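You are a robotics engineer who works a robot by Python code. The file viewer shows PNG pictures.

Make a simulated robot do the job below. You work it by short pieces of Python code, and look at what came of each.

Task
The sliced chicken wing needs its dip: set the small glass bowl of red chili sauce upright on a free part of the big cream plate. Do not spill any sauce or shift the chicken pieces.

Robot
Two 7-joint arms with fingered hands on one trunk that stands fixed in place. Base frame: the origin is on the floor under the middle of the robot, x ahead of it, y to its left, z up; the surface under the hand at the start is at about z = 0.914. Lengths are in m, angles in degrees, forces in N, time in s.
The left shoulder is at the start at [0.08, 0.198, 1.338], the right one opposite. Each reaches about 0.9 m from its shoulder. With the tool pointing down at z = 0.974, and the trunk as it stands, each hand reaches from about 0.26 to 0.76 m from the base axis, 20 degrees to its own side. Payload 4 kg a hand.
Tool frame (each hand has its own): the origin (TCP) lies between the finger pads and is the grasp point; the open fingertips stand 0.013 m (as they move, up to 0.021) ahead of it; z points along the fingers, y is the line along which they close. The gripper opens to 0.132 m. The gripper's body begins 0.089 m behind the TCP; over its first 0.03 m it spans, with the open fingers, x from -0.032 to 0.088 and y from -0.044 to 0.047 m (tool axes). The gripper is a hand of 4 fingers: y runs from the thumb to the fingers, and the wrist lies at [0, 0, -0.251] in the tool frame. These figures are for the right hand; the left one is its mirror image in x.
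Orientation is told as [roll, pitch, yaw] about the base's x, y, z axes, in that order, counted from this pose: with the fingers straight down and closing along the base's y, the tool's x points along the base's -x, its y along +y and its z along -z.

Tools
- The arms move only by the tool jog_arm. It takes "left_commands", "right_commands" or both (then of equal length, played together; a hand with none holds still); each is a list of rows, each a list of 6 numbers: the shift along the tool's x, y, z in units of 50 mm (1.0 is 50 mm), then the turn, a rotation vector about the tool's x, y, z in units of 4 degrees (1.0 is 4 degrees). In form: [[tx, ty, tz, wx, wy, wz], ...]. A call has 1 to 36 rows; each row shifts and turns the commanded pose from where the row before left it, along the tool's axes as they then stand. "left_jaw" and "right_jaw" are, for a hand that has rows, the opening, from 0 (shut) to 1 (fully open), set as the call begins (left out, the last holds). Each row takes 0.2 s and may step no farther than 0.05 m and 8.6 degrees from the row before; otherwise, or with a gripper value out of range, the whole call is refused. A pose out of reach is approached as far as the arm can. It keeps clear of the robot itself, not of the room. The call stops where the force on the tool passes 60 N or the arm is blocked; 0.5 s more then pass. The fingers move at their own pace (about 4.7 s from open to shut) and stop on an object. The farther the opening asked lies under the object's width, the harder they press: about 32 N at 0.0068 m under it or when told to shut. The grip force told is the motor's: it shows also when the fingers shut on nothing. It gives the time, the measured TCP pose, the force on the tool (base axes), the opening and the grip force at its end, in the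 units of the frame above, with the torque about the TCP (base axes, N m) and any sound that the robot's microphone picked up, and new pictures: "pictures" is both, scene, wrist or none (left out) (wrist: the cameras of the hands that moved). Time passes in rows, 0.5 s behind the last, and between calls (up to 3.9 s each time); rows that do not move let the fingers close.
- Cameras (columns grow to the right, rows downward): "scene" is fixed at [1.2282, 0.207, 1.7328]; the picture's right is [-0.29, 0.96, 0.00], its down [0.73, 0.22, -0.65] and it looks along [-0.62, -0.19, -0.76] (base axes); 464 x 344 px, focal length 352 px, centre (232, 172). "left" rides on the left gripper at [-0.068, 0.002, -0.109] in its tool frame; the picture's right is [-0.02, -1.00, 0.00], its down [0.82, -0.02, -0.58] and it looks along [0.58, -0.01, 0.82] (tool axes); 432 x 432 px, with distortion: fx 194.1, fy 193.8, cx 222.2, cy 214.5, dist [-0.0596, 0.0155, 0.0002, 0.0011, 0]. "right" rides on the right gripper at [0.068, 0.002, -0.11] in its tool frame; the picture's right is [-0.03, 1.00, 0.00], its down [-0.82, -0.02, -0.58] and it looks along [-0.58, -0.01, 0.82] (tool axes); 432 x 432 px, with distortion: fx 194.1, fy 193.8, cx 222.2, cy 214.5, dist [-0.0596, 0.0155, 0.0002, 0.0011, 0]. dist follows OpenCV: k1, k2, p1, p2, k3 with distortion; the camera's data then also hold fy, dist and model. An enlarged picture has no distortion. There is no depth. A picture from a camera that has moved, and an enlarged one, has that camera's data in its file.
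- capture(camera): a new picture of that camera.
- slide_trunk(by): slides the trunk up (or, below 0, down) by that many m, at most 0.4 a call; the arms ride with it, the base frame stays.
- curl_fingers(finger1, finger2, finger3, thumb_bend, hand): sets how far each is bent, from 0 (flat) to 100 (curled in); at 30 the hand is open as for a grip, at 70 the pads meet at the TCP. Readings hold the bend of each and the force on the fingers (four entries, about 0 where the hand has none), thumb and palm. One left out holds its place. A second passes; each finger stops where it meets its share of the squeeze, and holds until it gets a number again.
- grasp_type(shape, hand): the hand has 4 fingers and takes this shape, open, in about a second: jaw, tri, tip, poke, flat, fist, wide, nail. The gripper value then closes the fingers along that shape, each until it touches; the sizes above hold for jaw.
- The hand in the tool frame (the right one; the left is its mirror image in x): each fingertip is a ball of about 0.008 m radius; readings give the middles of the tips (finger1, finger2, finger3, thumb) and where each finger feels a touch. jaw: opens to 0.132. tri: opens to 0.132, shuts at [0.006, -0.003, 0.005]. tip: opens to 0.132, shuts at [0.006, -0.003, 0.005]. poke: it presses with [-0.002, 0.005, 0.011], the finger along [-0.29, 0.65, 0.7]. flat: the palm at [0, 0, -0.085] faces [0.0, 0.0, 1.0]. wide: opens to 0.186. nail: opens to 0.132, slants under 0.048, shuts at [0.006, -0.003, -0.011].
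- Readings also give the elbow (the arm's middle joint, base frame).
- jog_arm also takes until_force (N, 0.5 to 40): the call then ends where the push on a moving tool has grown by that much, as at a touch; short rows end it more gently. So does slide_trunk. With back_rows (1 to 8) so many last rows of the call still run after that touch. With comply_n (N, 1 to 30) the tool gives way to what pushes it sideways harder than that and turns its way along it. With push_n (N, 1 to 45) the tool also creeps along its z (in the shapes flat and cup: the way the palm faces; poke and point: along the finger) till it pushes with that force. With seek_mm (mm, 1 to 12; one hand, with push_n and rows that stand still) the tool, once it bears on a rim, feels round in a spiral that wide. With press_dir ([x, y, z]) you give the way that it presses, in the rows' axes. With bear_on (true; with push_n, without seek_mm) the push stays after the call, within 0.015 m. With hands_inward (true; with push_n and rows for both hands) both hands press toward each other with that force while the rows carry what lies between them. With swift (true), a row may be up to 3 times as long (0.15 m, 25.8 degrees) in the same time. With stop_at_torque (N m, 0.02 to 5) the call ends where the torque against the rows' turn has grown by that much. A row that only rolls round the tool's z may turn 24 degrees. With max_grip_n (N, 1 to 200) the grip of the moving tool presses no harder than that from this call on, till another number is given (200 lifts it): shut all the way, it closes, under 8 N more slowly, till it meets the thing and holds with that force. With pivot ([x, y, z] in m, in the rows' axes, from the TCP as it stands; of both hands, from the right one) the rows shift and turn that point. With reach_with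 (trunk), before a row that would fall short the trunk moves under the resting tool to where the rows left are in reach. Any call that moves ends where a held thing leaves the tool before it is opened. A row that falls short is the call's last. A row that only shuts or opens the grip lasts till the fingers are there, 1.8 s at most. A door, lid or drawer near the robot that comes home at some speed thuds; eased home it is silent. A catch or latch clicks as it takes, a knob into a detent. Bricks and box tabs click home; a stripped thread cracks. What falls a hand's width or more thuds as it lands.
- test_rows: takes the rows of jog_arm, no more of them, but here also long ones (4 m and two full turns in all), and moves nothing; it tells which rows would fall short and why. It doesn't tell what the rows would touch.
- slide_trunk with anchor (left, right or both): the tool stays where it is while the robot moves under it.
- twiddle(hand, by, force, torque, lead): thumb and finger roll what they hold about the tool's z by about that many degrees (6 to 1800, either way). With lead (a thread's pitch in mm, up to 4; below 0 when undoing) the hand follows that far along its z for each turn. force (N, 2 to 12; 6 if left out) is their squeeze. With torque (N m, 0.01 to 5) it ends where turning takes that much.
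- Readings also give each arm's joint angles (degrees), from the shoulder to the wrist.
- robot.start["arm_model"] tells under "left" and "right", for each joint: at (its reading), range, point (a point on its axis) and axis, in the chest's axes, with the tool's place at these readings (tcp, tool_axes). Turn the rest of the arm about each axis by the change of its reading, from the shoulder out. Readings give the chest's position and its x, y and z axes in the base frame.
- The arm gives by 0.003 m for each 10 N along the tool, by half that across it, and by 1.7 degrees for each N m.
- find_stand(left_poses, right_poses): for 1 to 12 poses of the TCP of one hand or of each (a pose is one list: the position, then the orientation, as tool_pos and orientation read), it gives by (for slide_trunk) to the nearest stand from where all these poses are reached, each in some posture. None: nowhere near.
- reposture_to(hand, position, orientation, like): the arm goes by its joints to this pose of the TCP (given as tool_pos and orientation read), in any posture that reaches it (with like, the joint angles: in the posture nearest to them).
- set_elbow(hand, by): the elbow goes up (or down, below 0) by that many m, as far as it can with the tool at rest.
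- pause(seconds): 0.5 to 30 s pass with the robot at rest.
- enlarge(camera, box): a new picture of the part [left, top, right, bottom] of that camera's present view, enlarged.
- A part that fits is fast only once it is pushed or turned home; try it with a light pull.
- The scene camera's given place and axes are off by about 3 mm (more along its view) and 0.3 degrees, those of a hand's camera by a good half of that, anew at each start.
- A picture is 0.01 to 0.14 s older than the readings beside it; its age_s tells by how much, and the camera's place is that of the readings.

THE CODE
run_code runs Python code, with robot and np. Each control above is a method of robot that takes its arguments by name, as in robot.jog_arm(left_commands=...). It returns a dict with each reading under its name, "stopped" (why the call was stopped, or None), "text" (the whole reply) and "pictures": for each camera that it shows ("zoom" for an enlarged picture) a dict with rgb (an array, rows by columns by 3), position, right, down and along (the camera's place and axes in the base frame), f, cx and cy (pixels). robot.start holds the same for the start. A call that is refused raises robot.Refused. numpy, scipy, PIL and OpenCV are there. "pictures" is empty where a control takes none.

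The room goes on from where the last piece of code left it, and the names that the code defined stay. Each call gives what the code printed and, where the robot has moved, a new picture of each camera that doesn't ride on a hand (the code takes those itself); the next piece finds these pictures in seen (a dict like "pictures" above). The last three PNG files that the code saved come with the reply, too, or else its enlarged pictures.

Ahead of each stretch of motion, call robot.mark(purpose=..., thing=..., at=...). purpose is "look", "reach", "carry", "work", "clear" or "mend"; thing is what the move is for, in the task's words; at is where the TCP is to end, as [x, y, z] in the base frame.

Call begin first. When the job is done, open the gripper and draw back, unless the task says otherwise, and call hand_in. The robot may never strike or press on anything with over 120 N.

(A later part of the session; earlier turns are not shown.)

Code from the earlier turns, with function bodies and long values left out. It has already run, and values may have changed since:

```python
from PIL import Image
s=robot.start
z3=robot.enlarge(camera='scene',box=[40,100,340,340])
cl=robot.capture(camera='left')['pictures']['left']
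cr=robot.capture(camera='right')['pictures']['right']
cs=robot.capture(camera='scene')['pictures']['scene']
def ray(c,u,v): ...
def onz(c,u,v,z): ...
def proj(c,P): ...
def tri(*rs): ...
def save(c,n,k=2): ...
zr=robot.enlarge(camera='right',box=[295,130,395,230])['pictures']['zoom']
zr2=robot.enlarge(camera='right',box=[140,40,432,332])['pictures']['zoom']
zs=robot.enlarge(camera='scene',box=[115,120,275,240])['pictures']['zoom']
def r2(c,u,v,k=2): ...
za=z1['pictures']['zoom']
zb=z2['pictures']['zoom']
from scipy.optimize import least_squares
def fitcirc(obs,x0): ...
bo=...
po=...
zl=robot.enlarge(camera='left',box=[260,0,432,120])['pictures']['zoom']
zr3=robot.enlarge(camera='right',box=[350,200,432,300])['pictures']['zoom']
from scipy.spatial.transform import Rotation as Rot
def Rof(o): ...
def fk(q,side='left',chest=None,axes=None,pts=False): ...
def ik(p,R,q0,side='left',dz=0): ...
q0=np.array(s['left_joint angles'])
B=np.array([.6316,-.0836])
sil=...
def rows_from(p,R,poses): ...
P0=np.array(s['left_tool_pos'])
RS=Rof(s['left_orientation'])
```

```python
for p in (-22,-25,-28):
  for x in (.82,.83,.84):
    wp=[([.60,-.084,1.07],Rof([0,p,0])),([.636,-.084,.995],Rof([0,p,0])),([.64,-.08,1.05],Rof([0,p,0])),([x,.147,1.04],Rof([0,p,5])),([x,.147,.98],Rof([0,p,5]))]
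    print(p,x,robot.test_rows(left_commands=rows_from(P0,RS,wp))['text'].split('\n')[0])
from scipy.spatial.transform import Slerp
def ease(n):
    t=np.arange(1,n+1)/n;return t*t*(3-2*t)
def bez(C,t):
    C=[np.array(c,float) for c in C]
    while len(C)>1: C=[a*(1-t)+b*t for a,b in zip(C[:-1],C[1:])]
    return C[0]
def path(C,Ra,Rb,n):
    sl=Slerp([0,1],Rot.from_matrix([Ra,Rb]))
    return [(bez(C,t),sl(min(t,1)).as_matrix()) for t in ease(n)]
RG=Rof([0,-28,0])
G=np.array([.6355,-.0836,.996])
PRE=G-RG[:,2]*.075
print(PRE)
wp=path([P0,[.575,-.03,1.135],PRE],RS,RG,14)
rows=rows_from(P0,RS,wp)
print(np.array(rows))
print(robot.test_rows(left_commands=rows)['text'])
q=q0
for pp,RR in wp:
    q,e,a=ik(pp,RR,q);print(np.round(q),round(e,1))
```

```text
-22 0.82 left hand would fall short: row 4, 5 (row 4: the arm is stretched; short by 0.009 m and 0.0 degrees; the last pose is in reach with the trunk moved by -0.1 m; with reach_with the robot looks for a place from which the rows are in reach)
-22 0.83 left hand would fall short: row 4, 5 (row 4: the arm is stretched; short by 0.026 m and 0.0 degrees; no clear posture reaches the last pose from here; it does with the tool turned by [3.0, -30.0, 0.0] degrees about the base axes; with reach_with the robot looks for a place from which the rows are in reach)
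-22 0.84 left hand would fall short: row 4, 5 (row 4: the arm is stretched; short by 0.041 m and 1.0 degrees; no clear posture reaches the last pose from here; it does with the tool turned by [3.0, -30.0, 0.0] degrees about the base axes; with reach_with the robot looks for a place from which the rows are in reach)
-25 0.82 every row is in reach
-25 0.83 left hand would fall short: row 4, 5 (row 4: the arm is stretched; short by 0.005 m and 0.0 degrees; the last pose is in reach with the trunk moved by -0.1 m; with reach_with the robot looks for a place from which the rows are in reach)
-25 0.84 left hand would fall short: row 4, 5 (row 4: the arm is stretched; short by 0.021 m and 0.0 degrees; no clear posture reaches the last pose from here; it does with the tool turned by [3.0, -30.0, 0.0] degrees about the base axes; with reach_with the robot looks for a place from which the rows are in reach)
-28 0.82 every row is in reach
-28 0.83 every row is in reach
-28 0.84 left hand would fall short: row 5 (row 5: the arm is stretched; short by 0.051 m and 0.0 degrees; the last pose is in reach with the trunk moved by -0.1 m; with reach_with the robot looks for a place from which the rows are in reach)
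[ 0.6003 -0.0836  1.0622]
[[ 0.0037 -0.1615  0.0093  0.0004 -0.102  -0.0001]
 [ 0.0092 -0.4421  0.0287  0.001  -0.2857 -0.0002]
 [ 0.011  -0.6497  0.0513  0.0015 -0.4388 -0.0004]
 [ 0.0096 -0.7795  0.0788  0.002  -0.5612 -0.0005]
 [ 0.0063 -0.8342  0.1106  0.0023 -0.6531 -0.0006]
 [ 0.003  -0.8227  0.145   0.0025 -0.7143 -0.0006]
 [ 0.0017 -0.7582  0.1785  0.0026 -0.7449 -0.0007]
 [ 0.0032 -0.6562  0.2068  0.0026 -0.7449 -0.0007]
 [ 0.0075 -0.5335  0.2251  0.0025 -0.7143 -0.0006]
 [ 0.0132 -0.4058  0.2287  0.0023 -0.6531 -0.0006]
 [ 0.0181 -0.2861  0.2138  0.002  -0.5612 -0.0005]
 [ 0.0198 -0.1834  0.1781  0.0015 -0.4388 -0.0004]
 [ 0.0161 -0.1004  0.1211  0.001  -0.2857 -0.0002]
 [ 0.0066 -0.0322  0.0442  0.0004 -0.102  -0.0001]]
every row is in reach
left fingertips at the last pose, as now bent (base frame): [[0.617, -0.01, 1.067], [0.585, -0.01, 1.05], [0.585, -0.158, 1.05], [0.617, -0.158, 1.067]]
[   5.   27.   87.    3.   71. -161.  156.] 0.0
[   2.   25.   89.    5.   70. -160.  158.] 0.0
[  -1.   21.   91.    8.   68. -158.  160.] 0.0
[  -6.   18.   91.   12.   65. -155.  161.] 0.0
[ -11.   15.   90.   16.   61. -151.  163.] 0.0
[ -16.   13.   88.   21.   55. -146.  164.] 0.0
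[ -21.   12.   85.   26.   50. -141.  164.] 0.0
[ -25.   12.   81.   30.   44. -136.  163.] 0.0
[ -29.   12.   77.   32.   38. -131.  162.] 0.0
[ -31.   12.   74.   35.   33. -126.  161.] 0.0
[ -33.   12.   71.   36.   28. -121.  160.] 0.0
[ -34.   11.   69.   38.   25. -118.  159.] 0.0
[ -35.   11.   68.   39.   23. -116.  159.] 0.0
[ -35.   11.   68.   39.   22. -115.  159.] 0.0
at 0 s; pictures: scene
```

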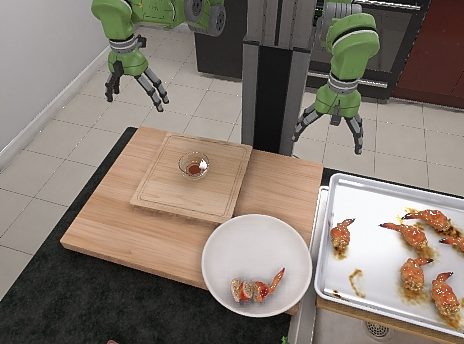

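```python
RG=Rof([0,-30,0])
PRE=G-RG[:,2]*.07
wp=path([P0,[.575,-.03,1.135],PRE],RS,RG,14)
rows=rows_from(P0,RS,wp)
robot.mark(purpose='reach',thing='small glass bowl of red chili sauce',at=G.tolist())
r=robot.jog_arm(left_commands=rows,left_jaw=0.85,pictures='both')
print(r['text'])
c1=r['pictures']['left'];save(c1,'l')
e1=robot.enlarge(camera='left',box=[140,110,310,280])['pictures']['zoom'];save(e1,'a')
print({k:v for k,v in e1.items() if k!='rgb'})
```

```text
clock: 4.0
left_tool_pos: [0.5998, -0.0845, 1.0571]
left_orientation: [0.1, -30.1, -0.1]
left_ft_force: [1.0, -0.3, -0.6]
left_ft_torque: [-0.01, -0.02, 0.02]
left_gripper_width: 0.1104
left_grip_force: 0.1
left_shape: jaw
left_bend: [36.0, 36.0, 36.0, 37.0]
left_finger forces: [0.0, 0.0, 0.1, 0.0, 0.0, 0.0]
left_fingertips: [[-0.018, 0.0628, 0.0059], [0.0181, 0.0625, 0.0057], [0.0182, -0.0629, 0.0059], [-0.0177, -0.0634, 0.005]]
left_joint angles: [-35.7, 7.0, 71.1, 38.7, 19.2, -111.4, 157.7]
left_elbow: [0.2346, 0.0844, 1.1711]
right_tool_pos: [0.5707, -0.2598, 1.1494]
right_orientation: [0.1, 0.1, 0.0]
right_ft_force: [0.1, -0.7, 0.1]
right_ft_torque: [-0.02, -0.01, -0.01]
right_gripper_width: 0.1321
right_grip_force: 0.0
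right_shape: jaw
right_bend: [30.0, 30.0, 30.0, 30.0]
right_finger forces: [0.1, 0.0, 0.0, 0.0, 0.0, 0.0]
right_fingertips: [[0.0175, 0.075, 0.0049], [-0.0181, 0.0737, 0.005], [-0.0176, -0.0741, 0.0044], [0.0182, -0.0732, 0.0054]]
right_joint angles: [7.1, 25.1, 91.8, 0.9, 106.9, 162.7, 9.8]
right_elbow: [0.285, -0.2213, 1.2919]
left joints allow a turn about the tool's z of: [330.0, -10.0]
trunk travel left (down, up): [-0.748, 0.092]
chest position: [0.0038, -0.0013, 1.3367]
chest axes: [[1.0, 0.0, -0.0027], [0.0, 1.0, 0.001], [0.0027, -0.001, 1.0]]
{'position': array([ 0.6049, -0.083 ,  1.1869]), 'right': array([ 0.0213, -0.9997,  0.011 ]), 'down': array([-0.9956, -0.0201,  0.0915]), 'along': array([-0.0912, -0.013 , -0.9957]), 'f': 480.2, 'cx': 209.1, 'cy': 266.5, 'age_s': 0.024}
at 4 s; pictures: scene, l.png, a.png
```

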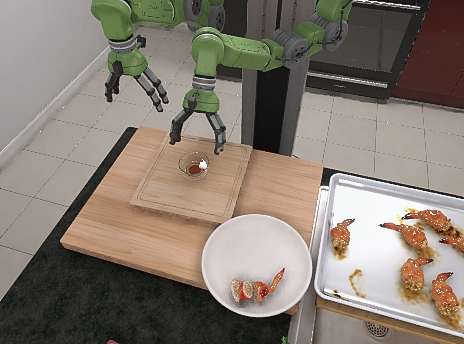

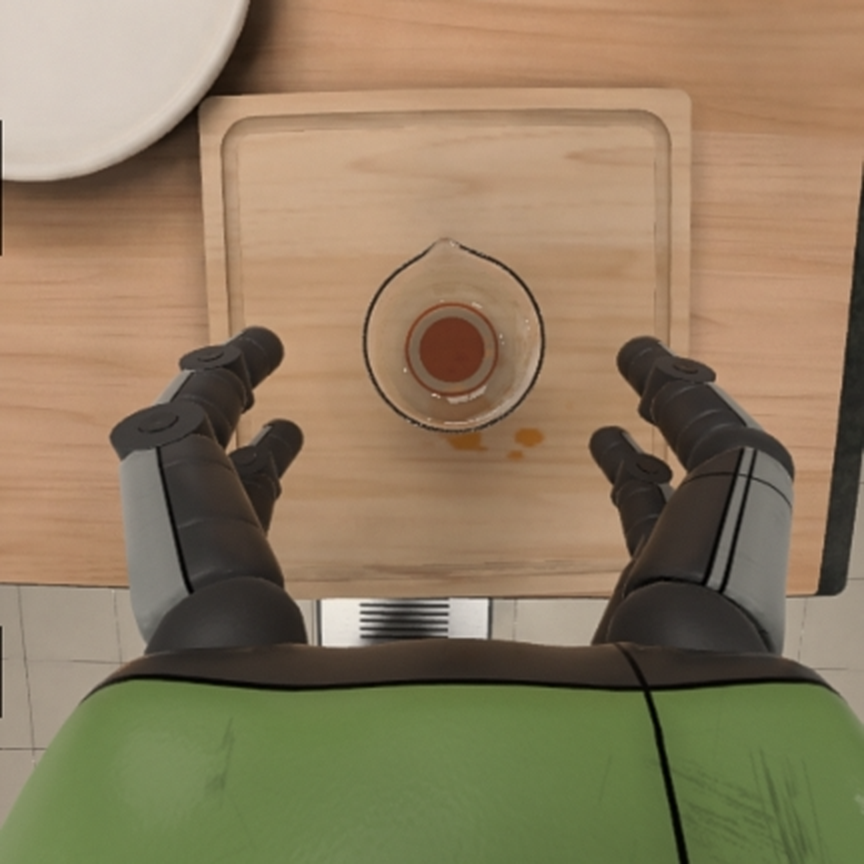

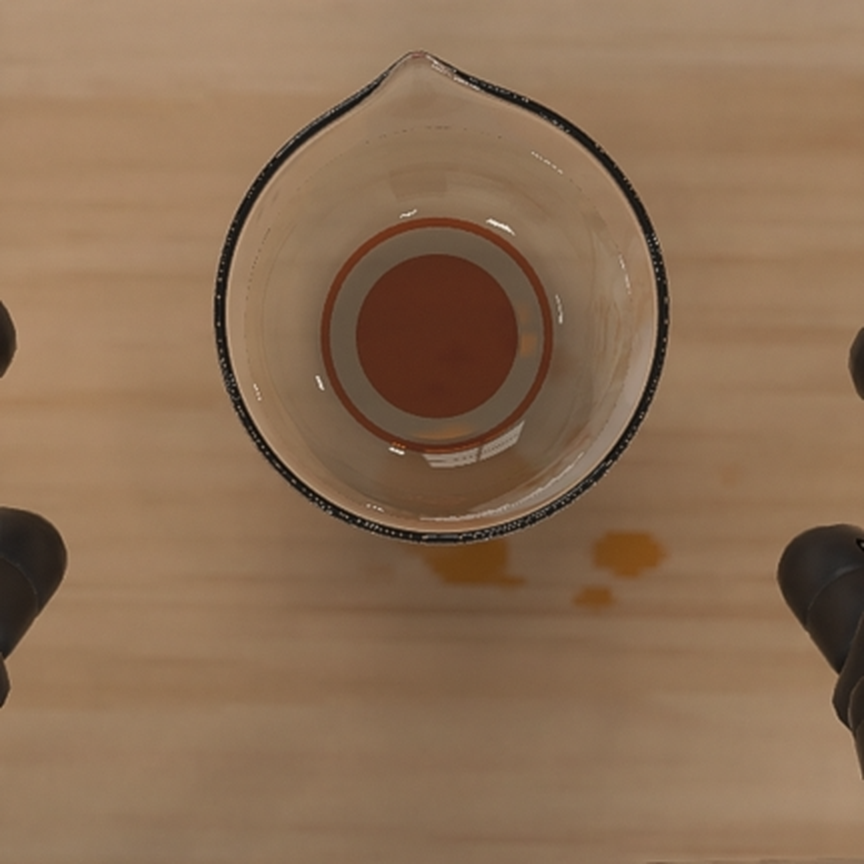

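```python
be=(e1,2,[(221,310),(235,230),(275,165),(610,170),(648,235),(663,315),(645,400),(590,480),(520,524),(440,538),(360,523),(285,474),(236,395)])
print(fitcirc(bo+[be],[.63,-.08,1.0,.04]))
print(fitcirc([bo[0],be],[.63,-.08,1.0,.04])[0],fitcirc([bo[1],be],[.63,-.08,1.0,.04])[0])
print('spout',tri(r2(za,204,236,1),r2(zr,342,700),r2(e1,418,52)))
print('stain',tri(r2(zr,107,141),r2(e1,628,553)),tri(r2(zr,165,78),r2(e1,594,597)))
print('sauce',tri(r2(za,692,600,3),r2(e1,437,335)))
print('groove far',tri(r2(zs,153,451),r2(zr2,338,577),r2(c1,650,130)))
for z in (1.004,1.008,1.012):
    P=np.array([onz(e1,u/2,v/2,z)[:2] for u,v in be[2]])
    q=least_squares(lambda x:np.hypot(*(P-x[:2]).T)-x[2],[.63,-.08,.04]);print(z,q.x)
Pm=np.array(r['left_tool_pos']);Rm=Rof(r['left_orientation'])
print(proj(c1,Pm+np.array(r['left_fingertips'])@Rm.T)*2)
po2=po+[(c1,2,[(248,0),(235,45),(200,105),(150,150),(100,172),(40,182)])]
print(fitcirc(po2,[.83,.15,.98,.13]))
e2=robot.enlarge(camera='left',box=[0,0,140,140])['pictures']['zoom'];save(e2,'a')
e3=robot.enlarge(camera='scene',box=[150,90,250,190])['pictures']['zoom'];save(e3,'b')
```

```text
(array([ 0.63  , -0.0858,  1.0075,  0.041 ]), array([-1.8, -1.8, -2.1, -1. , -0.8, -0.1,  0.5,  1.4,  2.4,  3.6,  3.3, -0.1, -0. , -0.4, -1.2, -2.1, -2.3, -1.8, -1.3, -0.9, -0.3,  0.6,  2.2,  0.7,  2.1,
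       -3.6, -3.7, -3.8,  0.6,  1.8,  2.8,  3.1,  3.1,  2.6,  1.5,  0.4, -0.9, -2.6]))
[ 0.6276 -0.0871  1.0026  0.0417] [ 0.6279 -0.0886  1.0136  0.0399]
spout (array([ 0.6772, -0.0797,  1.0072]), [np.float64(0.003161292558312397), np.float64(0.002669862944425637), np.float64(0.004230379777910632)])
stain (array([ 0.5818, -0.1332,  0.9724]), [np.float64(0.0001777777748709472), np.float64(0.0001777777748711613)]) (array([ 0.5715, -0.1258,  0.9726]), [np.float64(3.2384754350965896e-05), np.float64(3.23847543509535e-05)])
sauce (array([ 0.6281, -0.087 ,  0.9743]), [np.float64(0.002153691963746779), np.float64(0.002153691963746758)])
groove far (array([ 0.7587, -0.1945,  0.9671]), [np.float64(0.0034523222294228196), np.float64(0.004525668382124655), np.float64(0.004549314165758801)])
1.004 [ 0.6286 -0.0889  0.0414]
1.008 [ 0.6281 -0.0888  0.0405]
1.012 [ 0.6276 -0.0887  0.0396]
[[251.5569 348.1677]
 [276.6387 438.039 ]
 [608.7889 444.7117]
 [640.4187 359.1988]]
(array([0.8489, 0.1517, 0.9788, 0.1323]), array([-4.4, -7. , -6.7, -5.1, -4.9, -5.6, -5.4, -4.6, -4.5, -3.4, -2.9, -3.1, -2. , -1.4, -1.3, -1.7, -1.4, -2.1, -4. , -0.7,  0.2,  0.9,  1.2,  1.1, -0.3,
        0.6, -3.2,  2.3, 11.3, 11. ,  6.4,  8.6, 10.6, 10.1,  7.3,  4.1]))
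at 4 s; pictures: a.png, b.png
```

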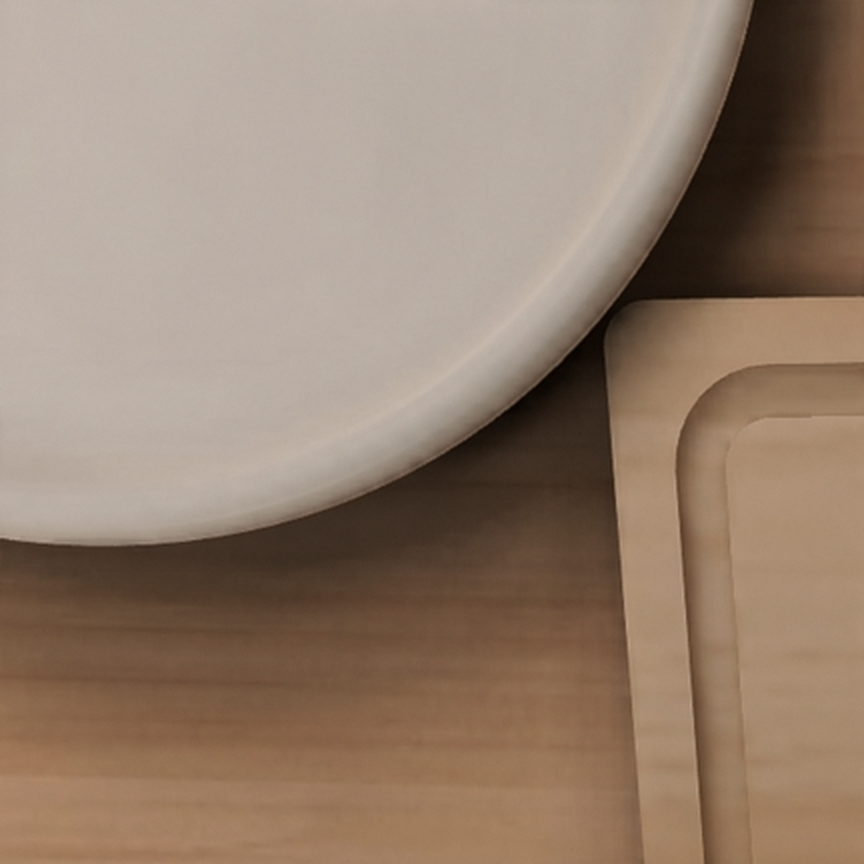

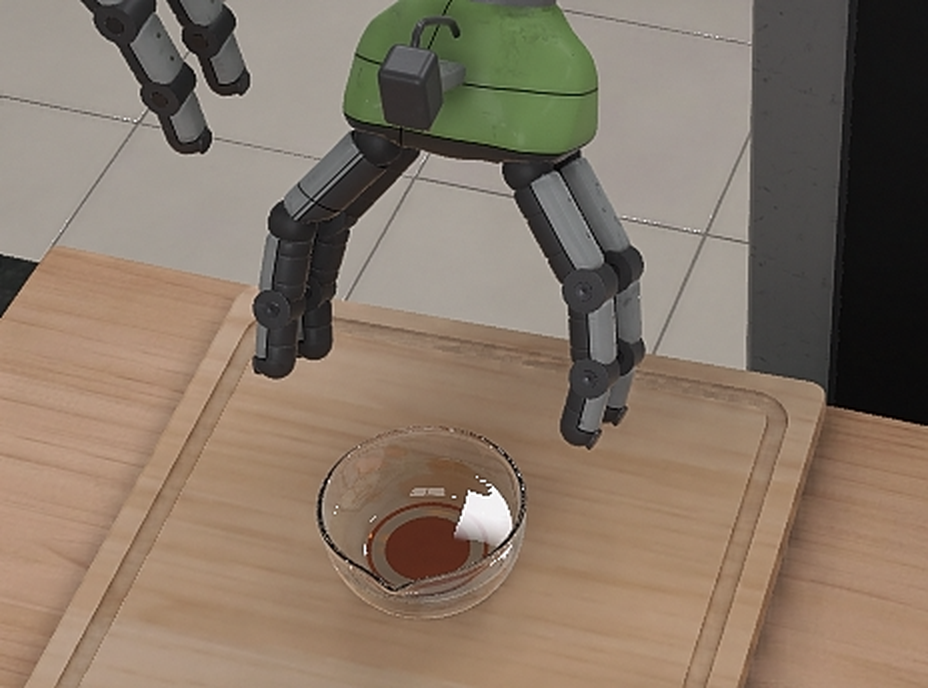

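```python
f1=robot.enlarge(camera='left',box=[105,85,345,325])['pictures']['zoom'];save(f1,'a',3)
f2=robot.enlarge(camera='scene',box=[163,120,233,180])['pictures']['zoom'];save(f2,'b',3)
f3=robot.enlarge(camera='right',box=[85,60,365,340])['pictures']['zoom'];save(f3,'c',3)
tl=np.array([[-.018,.0629,.0056],[.018,.0629,.0056],[.018,-.0629,.0056],[-.018,-.0629,.0056]])
TL=Pm+tl@Rm.T
tr=np.array([[.018,.074,.005],[-.018,.074,.005],[-.018,-.074,.005],[.018,-.074,.005]])
TR=np.array(r['right_tool_pos'])+tr@Rof(r['right_orientation']).T
print(proj(f1,TL)*3,proj(f2,TL)*3,proj(f3,TR)*3,proj(e3,TR)*2,sep='\n')
from PIL import ImageDraw
def overlay(c,n,k,P,rad):
    im=Image.fromarray(c['rgb']);im=im.resize((im.width*k,im.height*k),Image.LANCZOS);d=ImageDraw.Draw(im)
    for p in P:
        o=np.array(c['position']);a=(p-o)/np.linalg.norm(p-o);u=np.cross(a,[0,1,0]);u/=np.linalg.norm(u);v=np.cross(a,u)
        th=np.linspace(0,2*np.pi,40);uv=proj(c,p+rad*(np.outer(np.cos(th),u)+np.outer(np.sin(th),v)))*k
        d.line([tuple(x) for x in uv],fill=(0,255,255))
    im.save(n+'.png')
overlay(f1,'a',3,TL,.008);overlay(f2,'b',3,TL,.008);overlay(f3,'c',3,TR,.008)
```

```text
[[ 123.9126  488.7013]
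 [ 191.3865  724.5715]
 [1064.6266  742.3535]
 [1143.7962  512.9164]]
[[1000.8549  533.3073]
 [1067.01    477.7114]
 [ 335.8165  319.803 ]
 [ 245.9977  368.5472]]
[[1140.5308  526.9979]
 [1073.0989  729.4072]
 [ 200.059   747.2885]
 [ 120.6952  551.8941]]
[[ 217.6547   67.0599]
 [ 178.9505  123.9195]
 [-168.3618   54.6308]
 [-122.7456    1.0148]]
at 4 s; pictures: a.png, b.png, c.png
```

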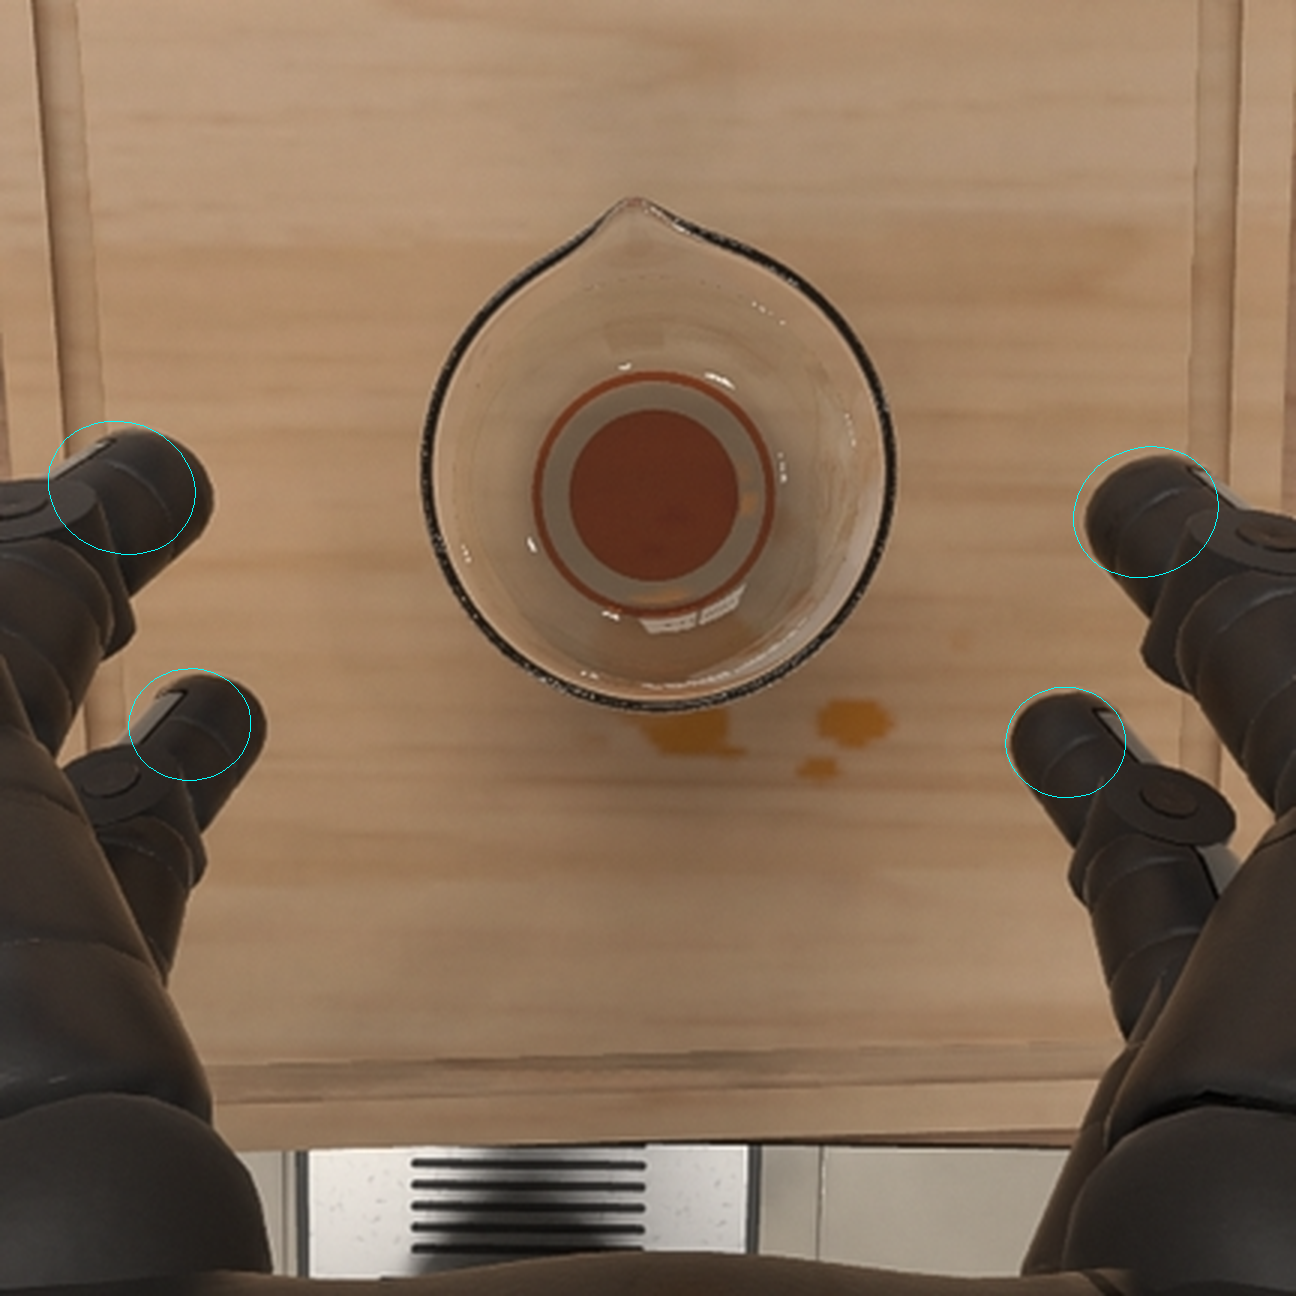

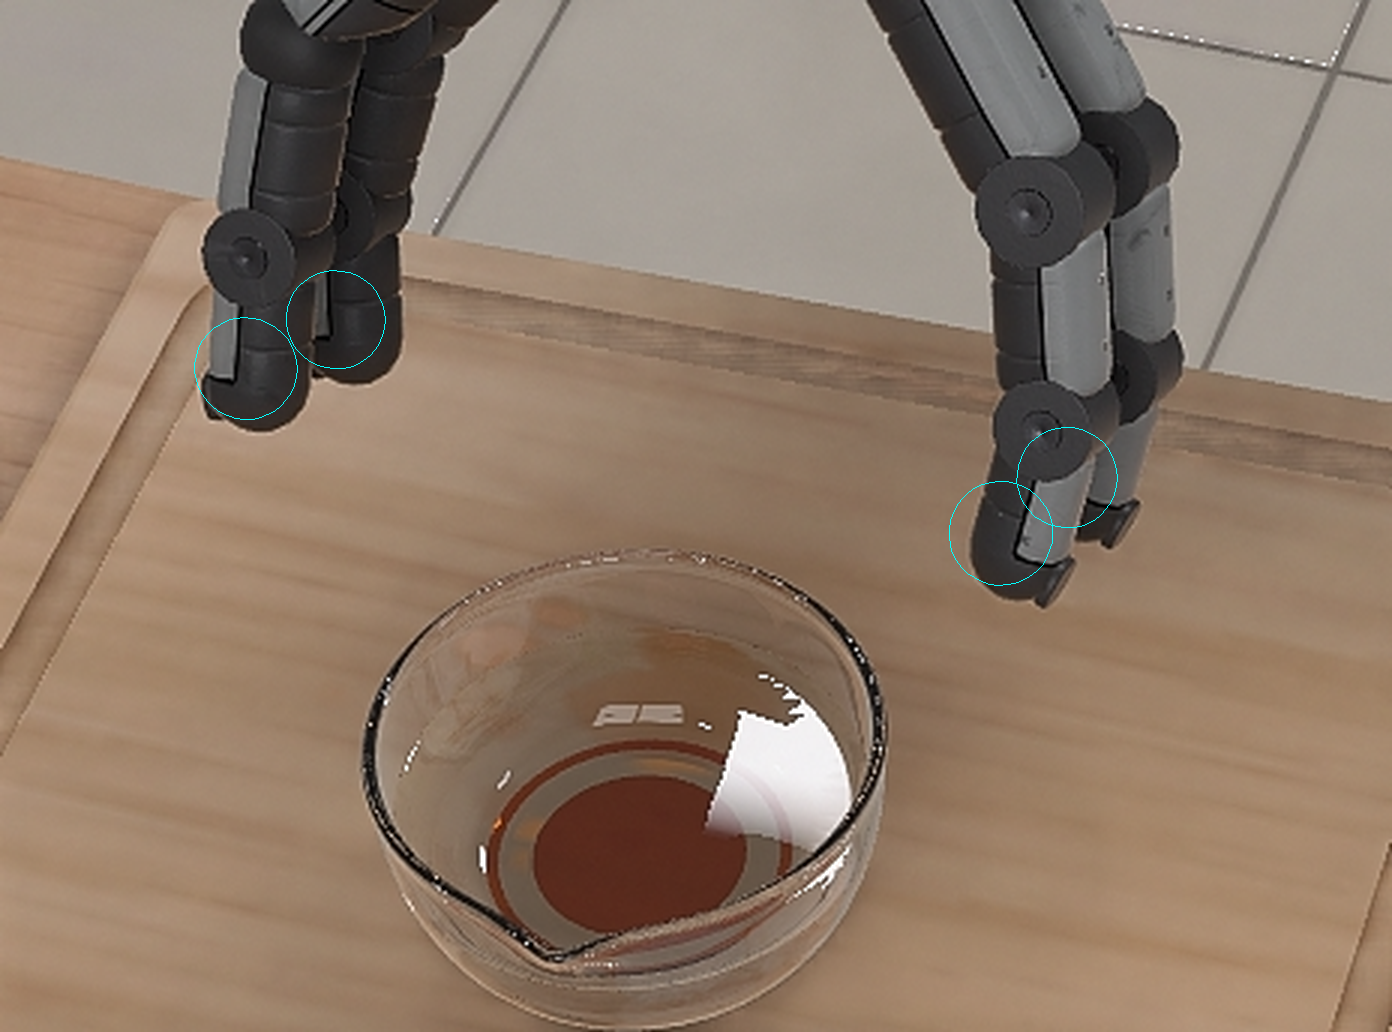

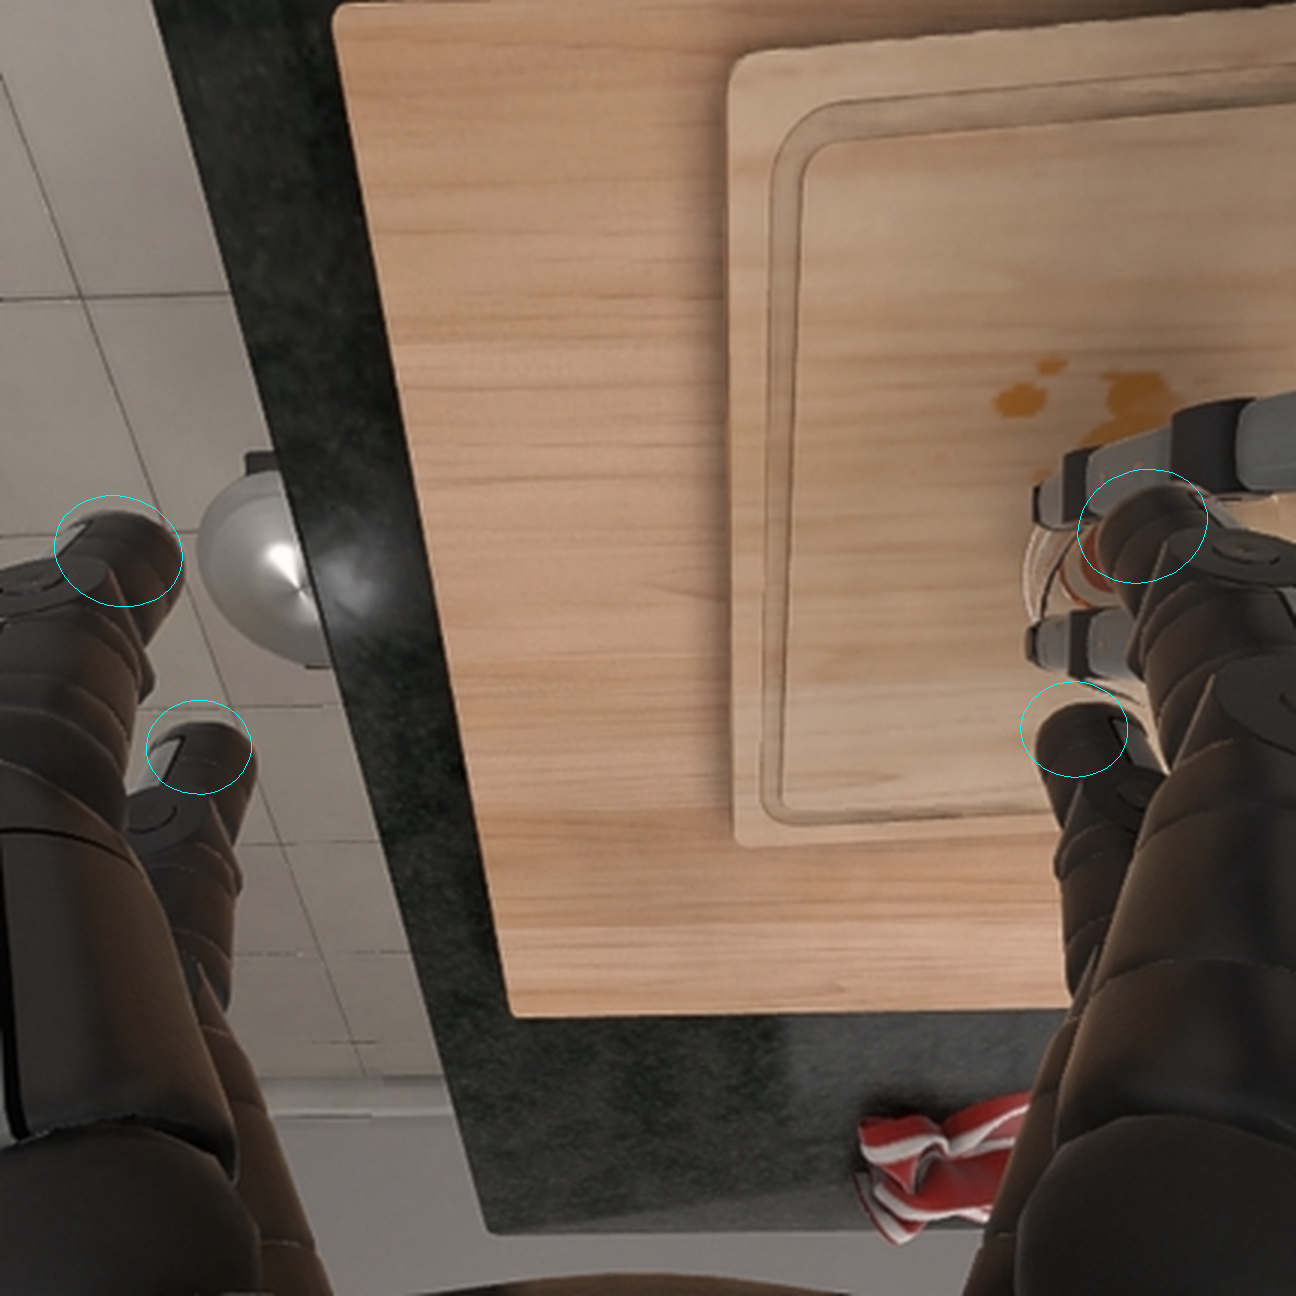

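```python
def corr(c,e):
    M=np.array([c['right'],c['down'],c['along']]).T
    M2=M@Rot.from_rotvec(np.radians(e[3:])).as_matrix()
    d=dict(c);d['position']=np.array(c['position'])+M@(np.array(e[:3])/1000);d['right'],d['down'],d['along']=M2.T
    return d
zc=z3['pictures']['zoom']
own={id(c):k for k,L in enumerate(([za,zb,zc,zs,e3,f2,cs],[cl,zl,c1,e1,e2,f1],[cr,zr,zr2,zr3,f3])) for c in L}
known=[]
for c,T,off in ((f1,TL,[(17,7),(14,5),(4,5),(10,7)]),(f2,TL,[(20,13),(20,13),(15,13),(14,12)]),(f3,TR,[(18,14),(13,20),(4,20),(3,14)])):
    for p,uv,o in zip(T,proj(c,T),off): known.append((c,p,uv+np.array(o)/3))
feat={'gf':[(zs,2,153,451),(zr2,2,338,577),(c1,2,650,130)],'gn':[(zs,2,329,101),(zr2,2,353,156)],
'st1':[(zr,2,107,141),(e1,2,628,553)],'st2':[(zr,2,165,78),(e1,2,594,597)],
'gl':[(zs,2,627,545),(e2,2,737,428)],
'spout':[(za,1,204,236),(zr,2,342,700),(e1,2,418,52)],'wing':[(zb,3,908,537),(zr3,2,797,527)],
'bn':[(zs,2,153,34),(zr2,2,48,61)],'bf':[(zc,1,46,204),(zr2,2,163,706)]}
bobs=bo+[be];pobs=po+[(e2,2,[(753,0),(725,100),(670,225),(590,335),(500,413),(380,484),(240,531),(110,546),(0,539)])]
def model(x,show=False):
    E=x[:18].reshape(3,6);cache={}
    def C(c):
        if id(c) not in cache: cache[id(c)]=corr(c,E[own[id(c)]])
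        return cache[id(c)]
    o=list(E[0]/[3,3,5,.3,.3,.3])+list(E[1]/[1.8,1.8,2.5,.18,.18,.18])+list(E[2]/[1.8,1.8,2.5,.18,.18,.18])
    for c,p,uv in known:
        oo,d=ray(C(c),*uv);o+=list(np.cross(p-oo,d)*1000/.7)
    zz=[]
    for n,L in feat.items():
        rs=[ray(C(c),u/k,v/k) for c,k,u,v in L];p,e=tri(*rs)
        for oo,d in rs:o+=list(np.cross(p-oo,d)*1000/(2.5 if n in('bn','bf') else 1.2))
        if n in('gf','gn','st1','st2','gl'):zz.append(p[2])
        if show:print(n,p,np.array(e)*1000)
    o+=list((np.array(zz)-np.mean(zz))*1000/2)
    for obs,y,w in((bobs,x[18:22],1.),(pobs,x[22:26],5.)):
        t=[]
        for c,k,pts in obs:
            for u,v in pts:
                p=onz(C(c),u/k,v/k,y[2]);t.append((np.hypot(p[0]-y[0],p[1]-y[1])-y[3])*1000)
        o+=list(np.array(t)/w)
        if show:print(y,np.round(t,1))
    return o
sol=least_squares(model,np.r_[np.zeros(18),.63,-.086,1.008,.041,.85,.15,.98,.13],x_scale=np.r_[np.ones(18),np.ones(8)*.001])
E=sol.x[:18].reshape(3,6);print(E);model(sol.x,True);
```

```text
[[-2.0484 -1.2499  0.0506  0.0143 -0.0615  0.2229]
 [-1.352  -0.4054 -1.7357  0.0179 -0.0333 -0.0874]
 [-0.8376 -2.1821  2.2018  0.2601 -0.1551 -0.0534]]
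gf [ 0.7579 -0.1964  0.9663] [0.6862 1.5757 1.0575]
gn [ 0.5116 -0.2095  0.9645] [1.362 1.362]
st1 [ 0.5813 -0.1336  0.9653] [0.1512 0.1512]
st2 [ 0.5707 -0.126   0.9655] [0.1814 0.1814]
gl [0.7457 0.0336 0.9669] [1.2101 1.2101]
spout [ 0.6764 -0.0813  1.0063] [0.8639 0.2545 0.684 ]
wing [0.8454 0.2146 0.9699] [0.3395 0.3395]
bn [ 0.4724 -0.3419  0.9458] [1.0509 1.0509]
bf [ 0.9279 -0.3408  0.948 ] [1.7318 1.7318]
[ 0.629  -0.0874  1.0069  0.0414] [-0.3  0.2  0.3  1.2  0.6  0.2 -0.3 -0.5  0.1  0.9  0.6  0.3 -0.2  0.1  0.1 -0.2 -0.1  0.3  0.4  0.2 -0.1 -0.3  0.   0.1  0.1 -0.3  0.  -0.1 -0.5 -0.4 -0.2
 -0.4 -0.4 -0.3 -0.4 -0.3 -0.1 -0.4]
[0.8482 0.1488 0.9753 0.1305] [-1.2 -3.3 -2.5 -0.7 -0.5 -1.5 -1.7 -1.6 -2.1 -1.6 -1.4 -2.1 -1.2 -0.6 -0.5 -0.5  0.2  0.1 -1.2 -0.7 -0.4 -0.6 -0.8 -1.1  3.6  4.6  0.8 -2.6  6.2  6.3  0.1
  0.7  1.7  2.   1.3  0.9  0.6  0.5  0.3]
at 4 s; pictures: none, as the robot has not moved
```

```python
def cur(r): return np.array(r['left_tool_pos']),Rof(r['left_orientation'])
def show(r):
    print(r['stopped']);print('\n'.join(l for l in r['text'].split('\n') if not l.startswith('right_')))
G=np.array([.633,-.0874,.9952])
p,_=cur(r)
wp=path([p,G+[-.008,0,.025],G],RG,RG,7)
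r=robot.jog_arm(left_commands=rows_from(p,RG,wp));show(r)
if r['stopped'] is None and np.linalg.norm(r['left_ft_force'])<3 and np.linalg.norm(cur(r)[0]-G)<.0025:
    r=robot.jog_arm(left_commands=[[0]*6]*2,left_jaw=0.5,max_grip_n=12,pictures='both');show(r)
g1=robot.enlarge(camera='left',box=[105,85,345,325])['pictures']['zoom'];save(g1,'a',2)
g2=robot.enlarge(camera='scene',box=[160,135,230,195])['pictures']['zoom'];save(g2,'b',2)
g3=robot.enlarge(camera='right',box=[285,120,395,230])['pictures']['zoom'];save(g3,'c',2)
```

```text
None
clock: 5.6
left_tool_pos: [0.6332, -0.0871, 0.9958]
left_orientation: [0.0, -30.0, 0.0]
left_ft_force: [0.3, 0.4, -0.4]
left_ft_torque: [-0.04, 0.04, 0.02]
left_gripper_width: 0.1104
left_grip_force: 0.0
left_shape: jaw
left_bend: [36.0, 36.0, 36.0, 37.0]
left_finger forces: [0.0, 0.1, 0.0, 0.1, 0.0, 0.0]
left_fingertips: [[-0.018, 0.0628, 0.0059], [0.0181, 0.0625, 0.0057], [0.0182, -0.0629, 0.0059], [-0.0177, -0.0634, 0.005]]
left_joint angles: [-33.7, 12.6, 59.9, 35.0, 13.8, -98.5, 152.5]
left_elbow: [0.2534, 0.0812, 1.1585]
left joints allow a turn about the tool's z of: [320.0, -20.0]
trunk travel left (down, up): [-0.748, 0.092]
chest position: [0.004, -0.0014, 1.3367]
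chest axes: [[1.0, 0.0, -0.0029], [0.0, 1.0, 0.001], [0.0029, -0.001, 1.0]]
None
clock: 7.4
left_tool_pos: [0.6331, -0.087, 0.9955]
left_orientation: [0.0, -30.1, -0.1]
left_ft_force: [0.4, -0.3, 0.2]
left_mean force: [-0.06, -0.01, 0.22]
left_ft_torque: [0.01, 0.01, -0.02]
left_gripper_width: 0.0683
left_grip_force: 12.3
left_shape: jaw
left_bend: [52.0, 51.0, 48.0, 48.0]
left_finger forces: [9.5, 9.0, 10.3, 0.1, 7.6, 0.1]
left_fingertips: [[-0.018, 0.0382, 0.0044], [0.0182, 0.0389, 0.0051], [0.0184, -0.0439, 0.0046], [-0.0193, -0.0452, 0.0048]]
left_touch: [[-0.0161, 0.0337, 0.0027], [0.0159, 0.0349, 0.0035], [0.0161, -0.0401, 0.0037], [-0.0167, -0.0409, -0.0053]]
left_joint angles: [-33.8, 12.5, 59.9, 35.2, 13.7, -98.5, 152.5]
left_elbow: [0.2527, 0.0828, 1.1578]
left joints allow a turn about the tool's z of: [320.0, -20.0]
trunk travel left (down, up): [-0.748, 0.092]
chest position: [0.0041, -0.0014, 1.3366]
chest axes: [[1.0, 0.0, -0.003], [0.0, 1.0, 0.001], [0.003, -0.001, 1.0]]
at 7 s; pictures: scene, a.png, b.png, c.png
```

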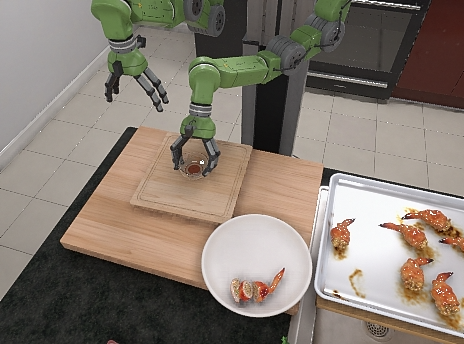

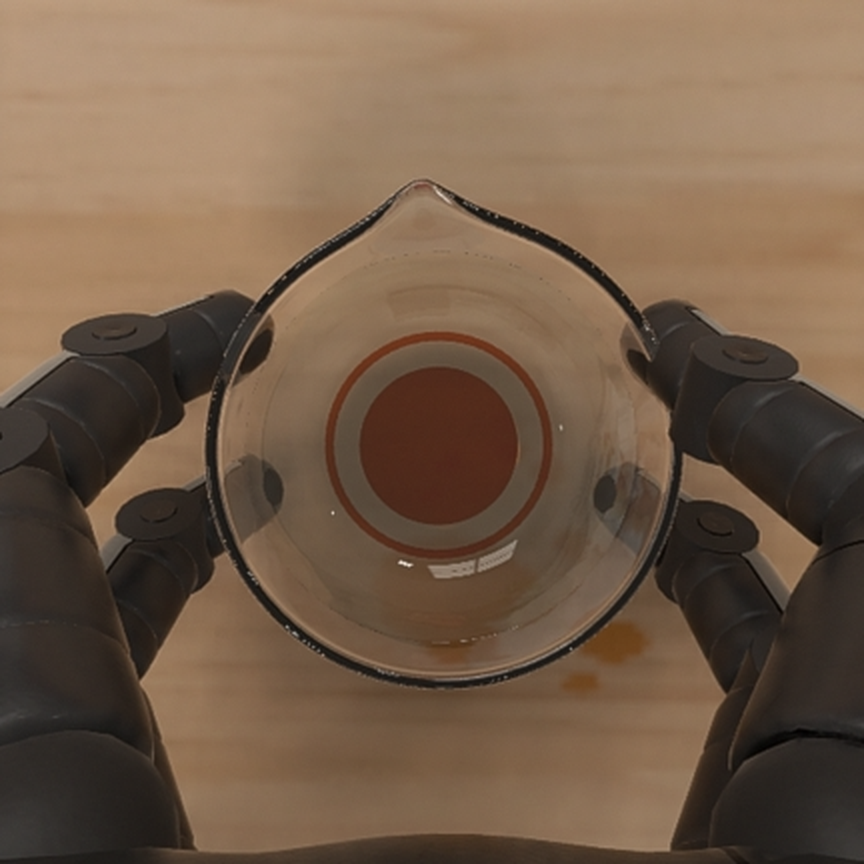

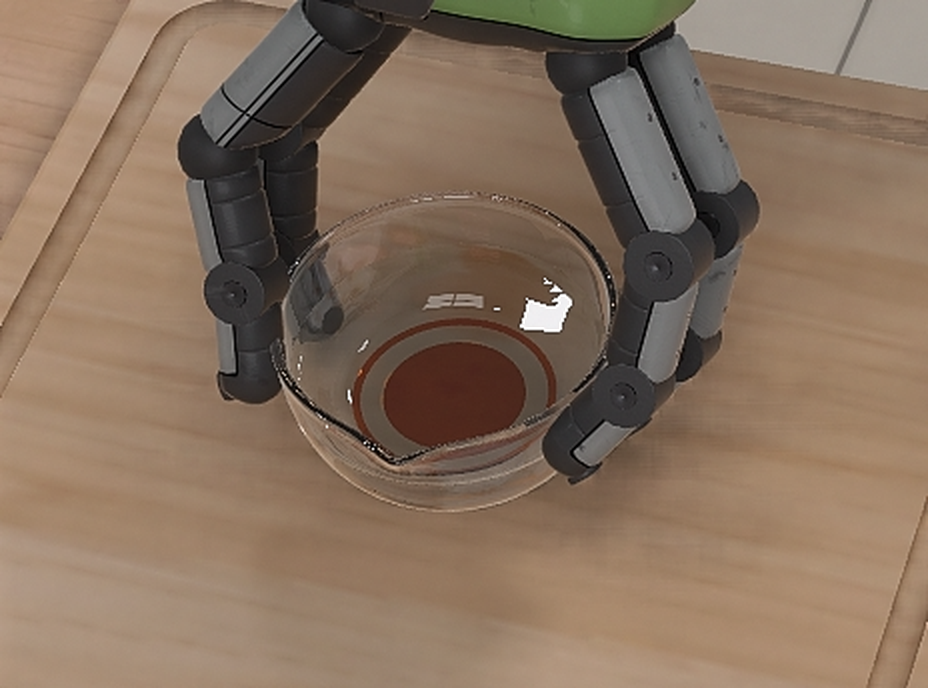

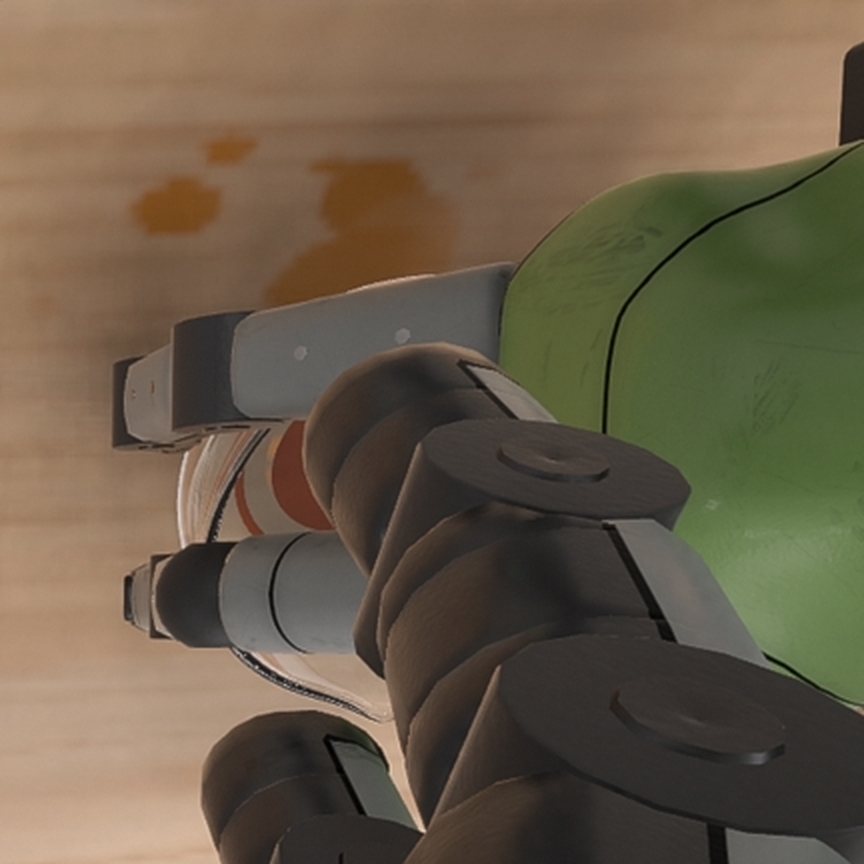

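```python
PG,RGm=cur(r);F0=np.array(r['left_mean force'])
RP=Rof([0,-30,4])
T=np.array([.821,.143,.985])
OV=T+[0,0,.03]
p=PG
wp=path([p,p+[0,0,.06],p+[.02,.03,.075],OV+[-.02,-.025,.045],OV+[0,0,.03],OV],RG,RP,26)
print(np.array([w[0] for w in wp]))
rows=rows_from(p,RG,wp)
t=robot.test_rows(left_commands=rows+rows_from(OV,RP,[(T+[0,0,-.012],RP)]))['text'];print(t)
if t.startswith('every row'):
    robot.mark(purpose='carry',thing='small glass bowl of red chili sauce',at=T.tolist())
    r=robot.jog_arm(left_commands=rows,pictures='both');show(r)
    c2=r['pictures']['left'];save(c2,'l')
    h1=robot.enlarge(camera='left',box=[105,85,345,325])['pictures']['zoom'];save(h1,'a',2)
    h2=robot.enlarge(camera='scene',box=[185,200,330,330])['pictures']['zoom'];save(h2,'b',3)
```

```text
[[ 0.6331 -0.087   0.9968]
 [ 0.6332 -0.0869  1.0004]
 [ 0.6334 -0.0865  1.006 ]
 [ 0.6342 -0.0855  1.0128]
 [ 0.6358 -0.0833  1.0205]
 [ 0.6388 -0.0793  1.0283]
 [ 0.6439 -0.0728  1.0358]
 [ 0.6514 -0.0633  1.0425]
 [ 0.6617 -0.0504  1.0482]
 [ 0.6749 -0.0341  1.0525]
 [ 0.6907 -0.0147  1.0553]
 [ 0.7083  0.0068  1.0568]
 [ 0.727   0.0296  1.0568]
 [ 0.7458  0.0522  1.0556]
 [ 0.7634  0.0735  1.0534]
 [ 0.7792  0.0925  1.0502]
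 [ 0.7924  0.1084  1.0464]
 [ 0.8027  0.1208  1.042 ]
 [ 0.8102  0.1299  1.0374]
 [ 0.8153  0.136   1.0327]
 [ 0.8183  0.1397  1.0282]
 [ 0.8199  0.1417  1.024 ]
 [ 0.8207  0.1426  1.0203]
 [ 0.8209  0.1429  1.0175]
 [ 0.821   0.143   1.0156]
 [ 0.821   0.143   1.015 ]]
every row is in reach
left fingertips at the last pose, as now bent (base frame): [[0.836, 0.183, 0.978], [0.804, 0.181, 0.96], [0.81, 0.099, 0.96], [0.842, 0.1, 0.978]]
None
clock: 13.7
left_tool_pos: [0.8209, 0.1437, 1.0151]
left_orientation: [-0.4, -30.3, 4.0]
left_ft_force: [-0.5, -0.6, -2.4]
left_ft_torque: [0.01, -0.01, 0.0]
left_gripper_width: 0.0683
left_grip_force: 11.7
left_shape: jaw
left_bend: [52.0, 51.0, 49.0, 48.0]
left_finger forces: [9.5, 8.8, 10.3, 0.1, 7.6, 0.0]
left_fingertips: [[-0.018, 0.0382, 0.0044], [0.0182, 0.0389, 0.0051], [0.0184, -0.0439, 0.0046], [-0.0193, -0.0452, 0.0048]]
left_touch: [[-0.0169, 0.0331, 0.0027], [0.0156, 0.0362, 0.0031], [0.0167, -0.04, 0.0023], [-0.0171, -0.0412, -0.0057]]
left_joint angles: [-5.8, 52.5, 26.2, 17.5, 17.0, -78.2, 122.6]
left_elbow: [0.383, 0.1685, 1.2372]
left joints allow a turn about the tool's z of: [290.0, -50.0]
trunk travel left (down, up): [-0.748, 0.092]
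chest position: [0.0059, -0.0013, 1.3388]
chest axes: [[1.0, 0.0, -0.0038], [0.0, 1.0, 0.0004], [0.0038, -0.0004, 1.0]]
at 14 s; pictures: scene, l.png, a.png, b.png
```

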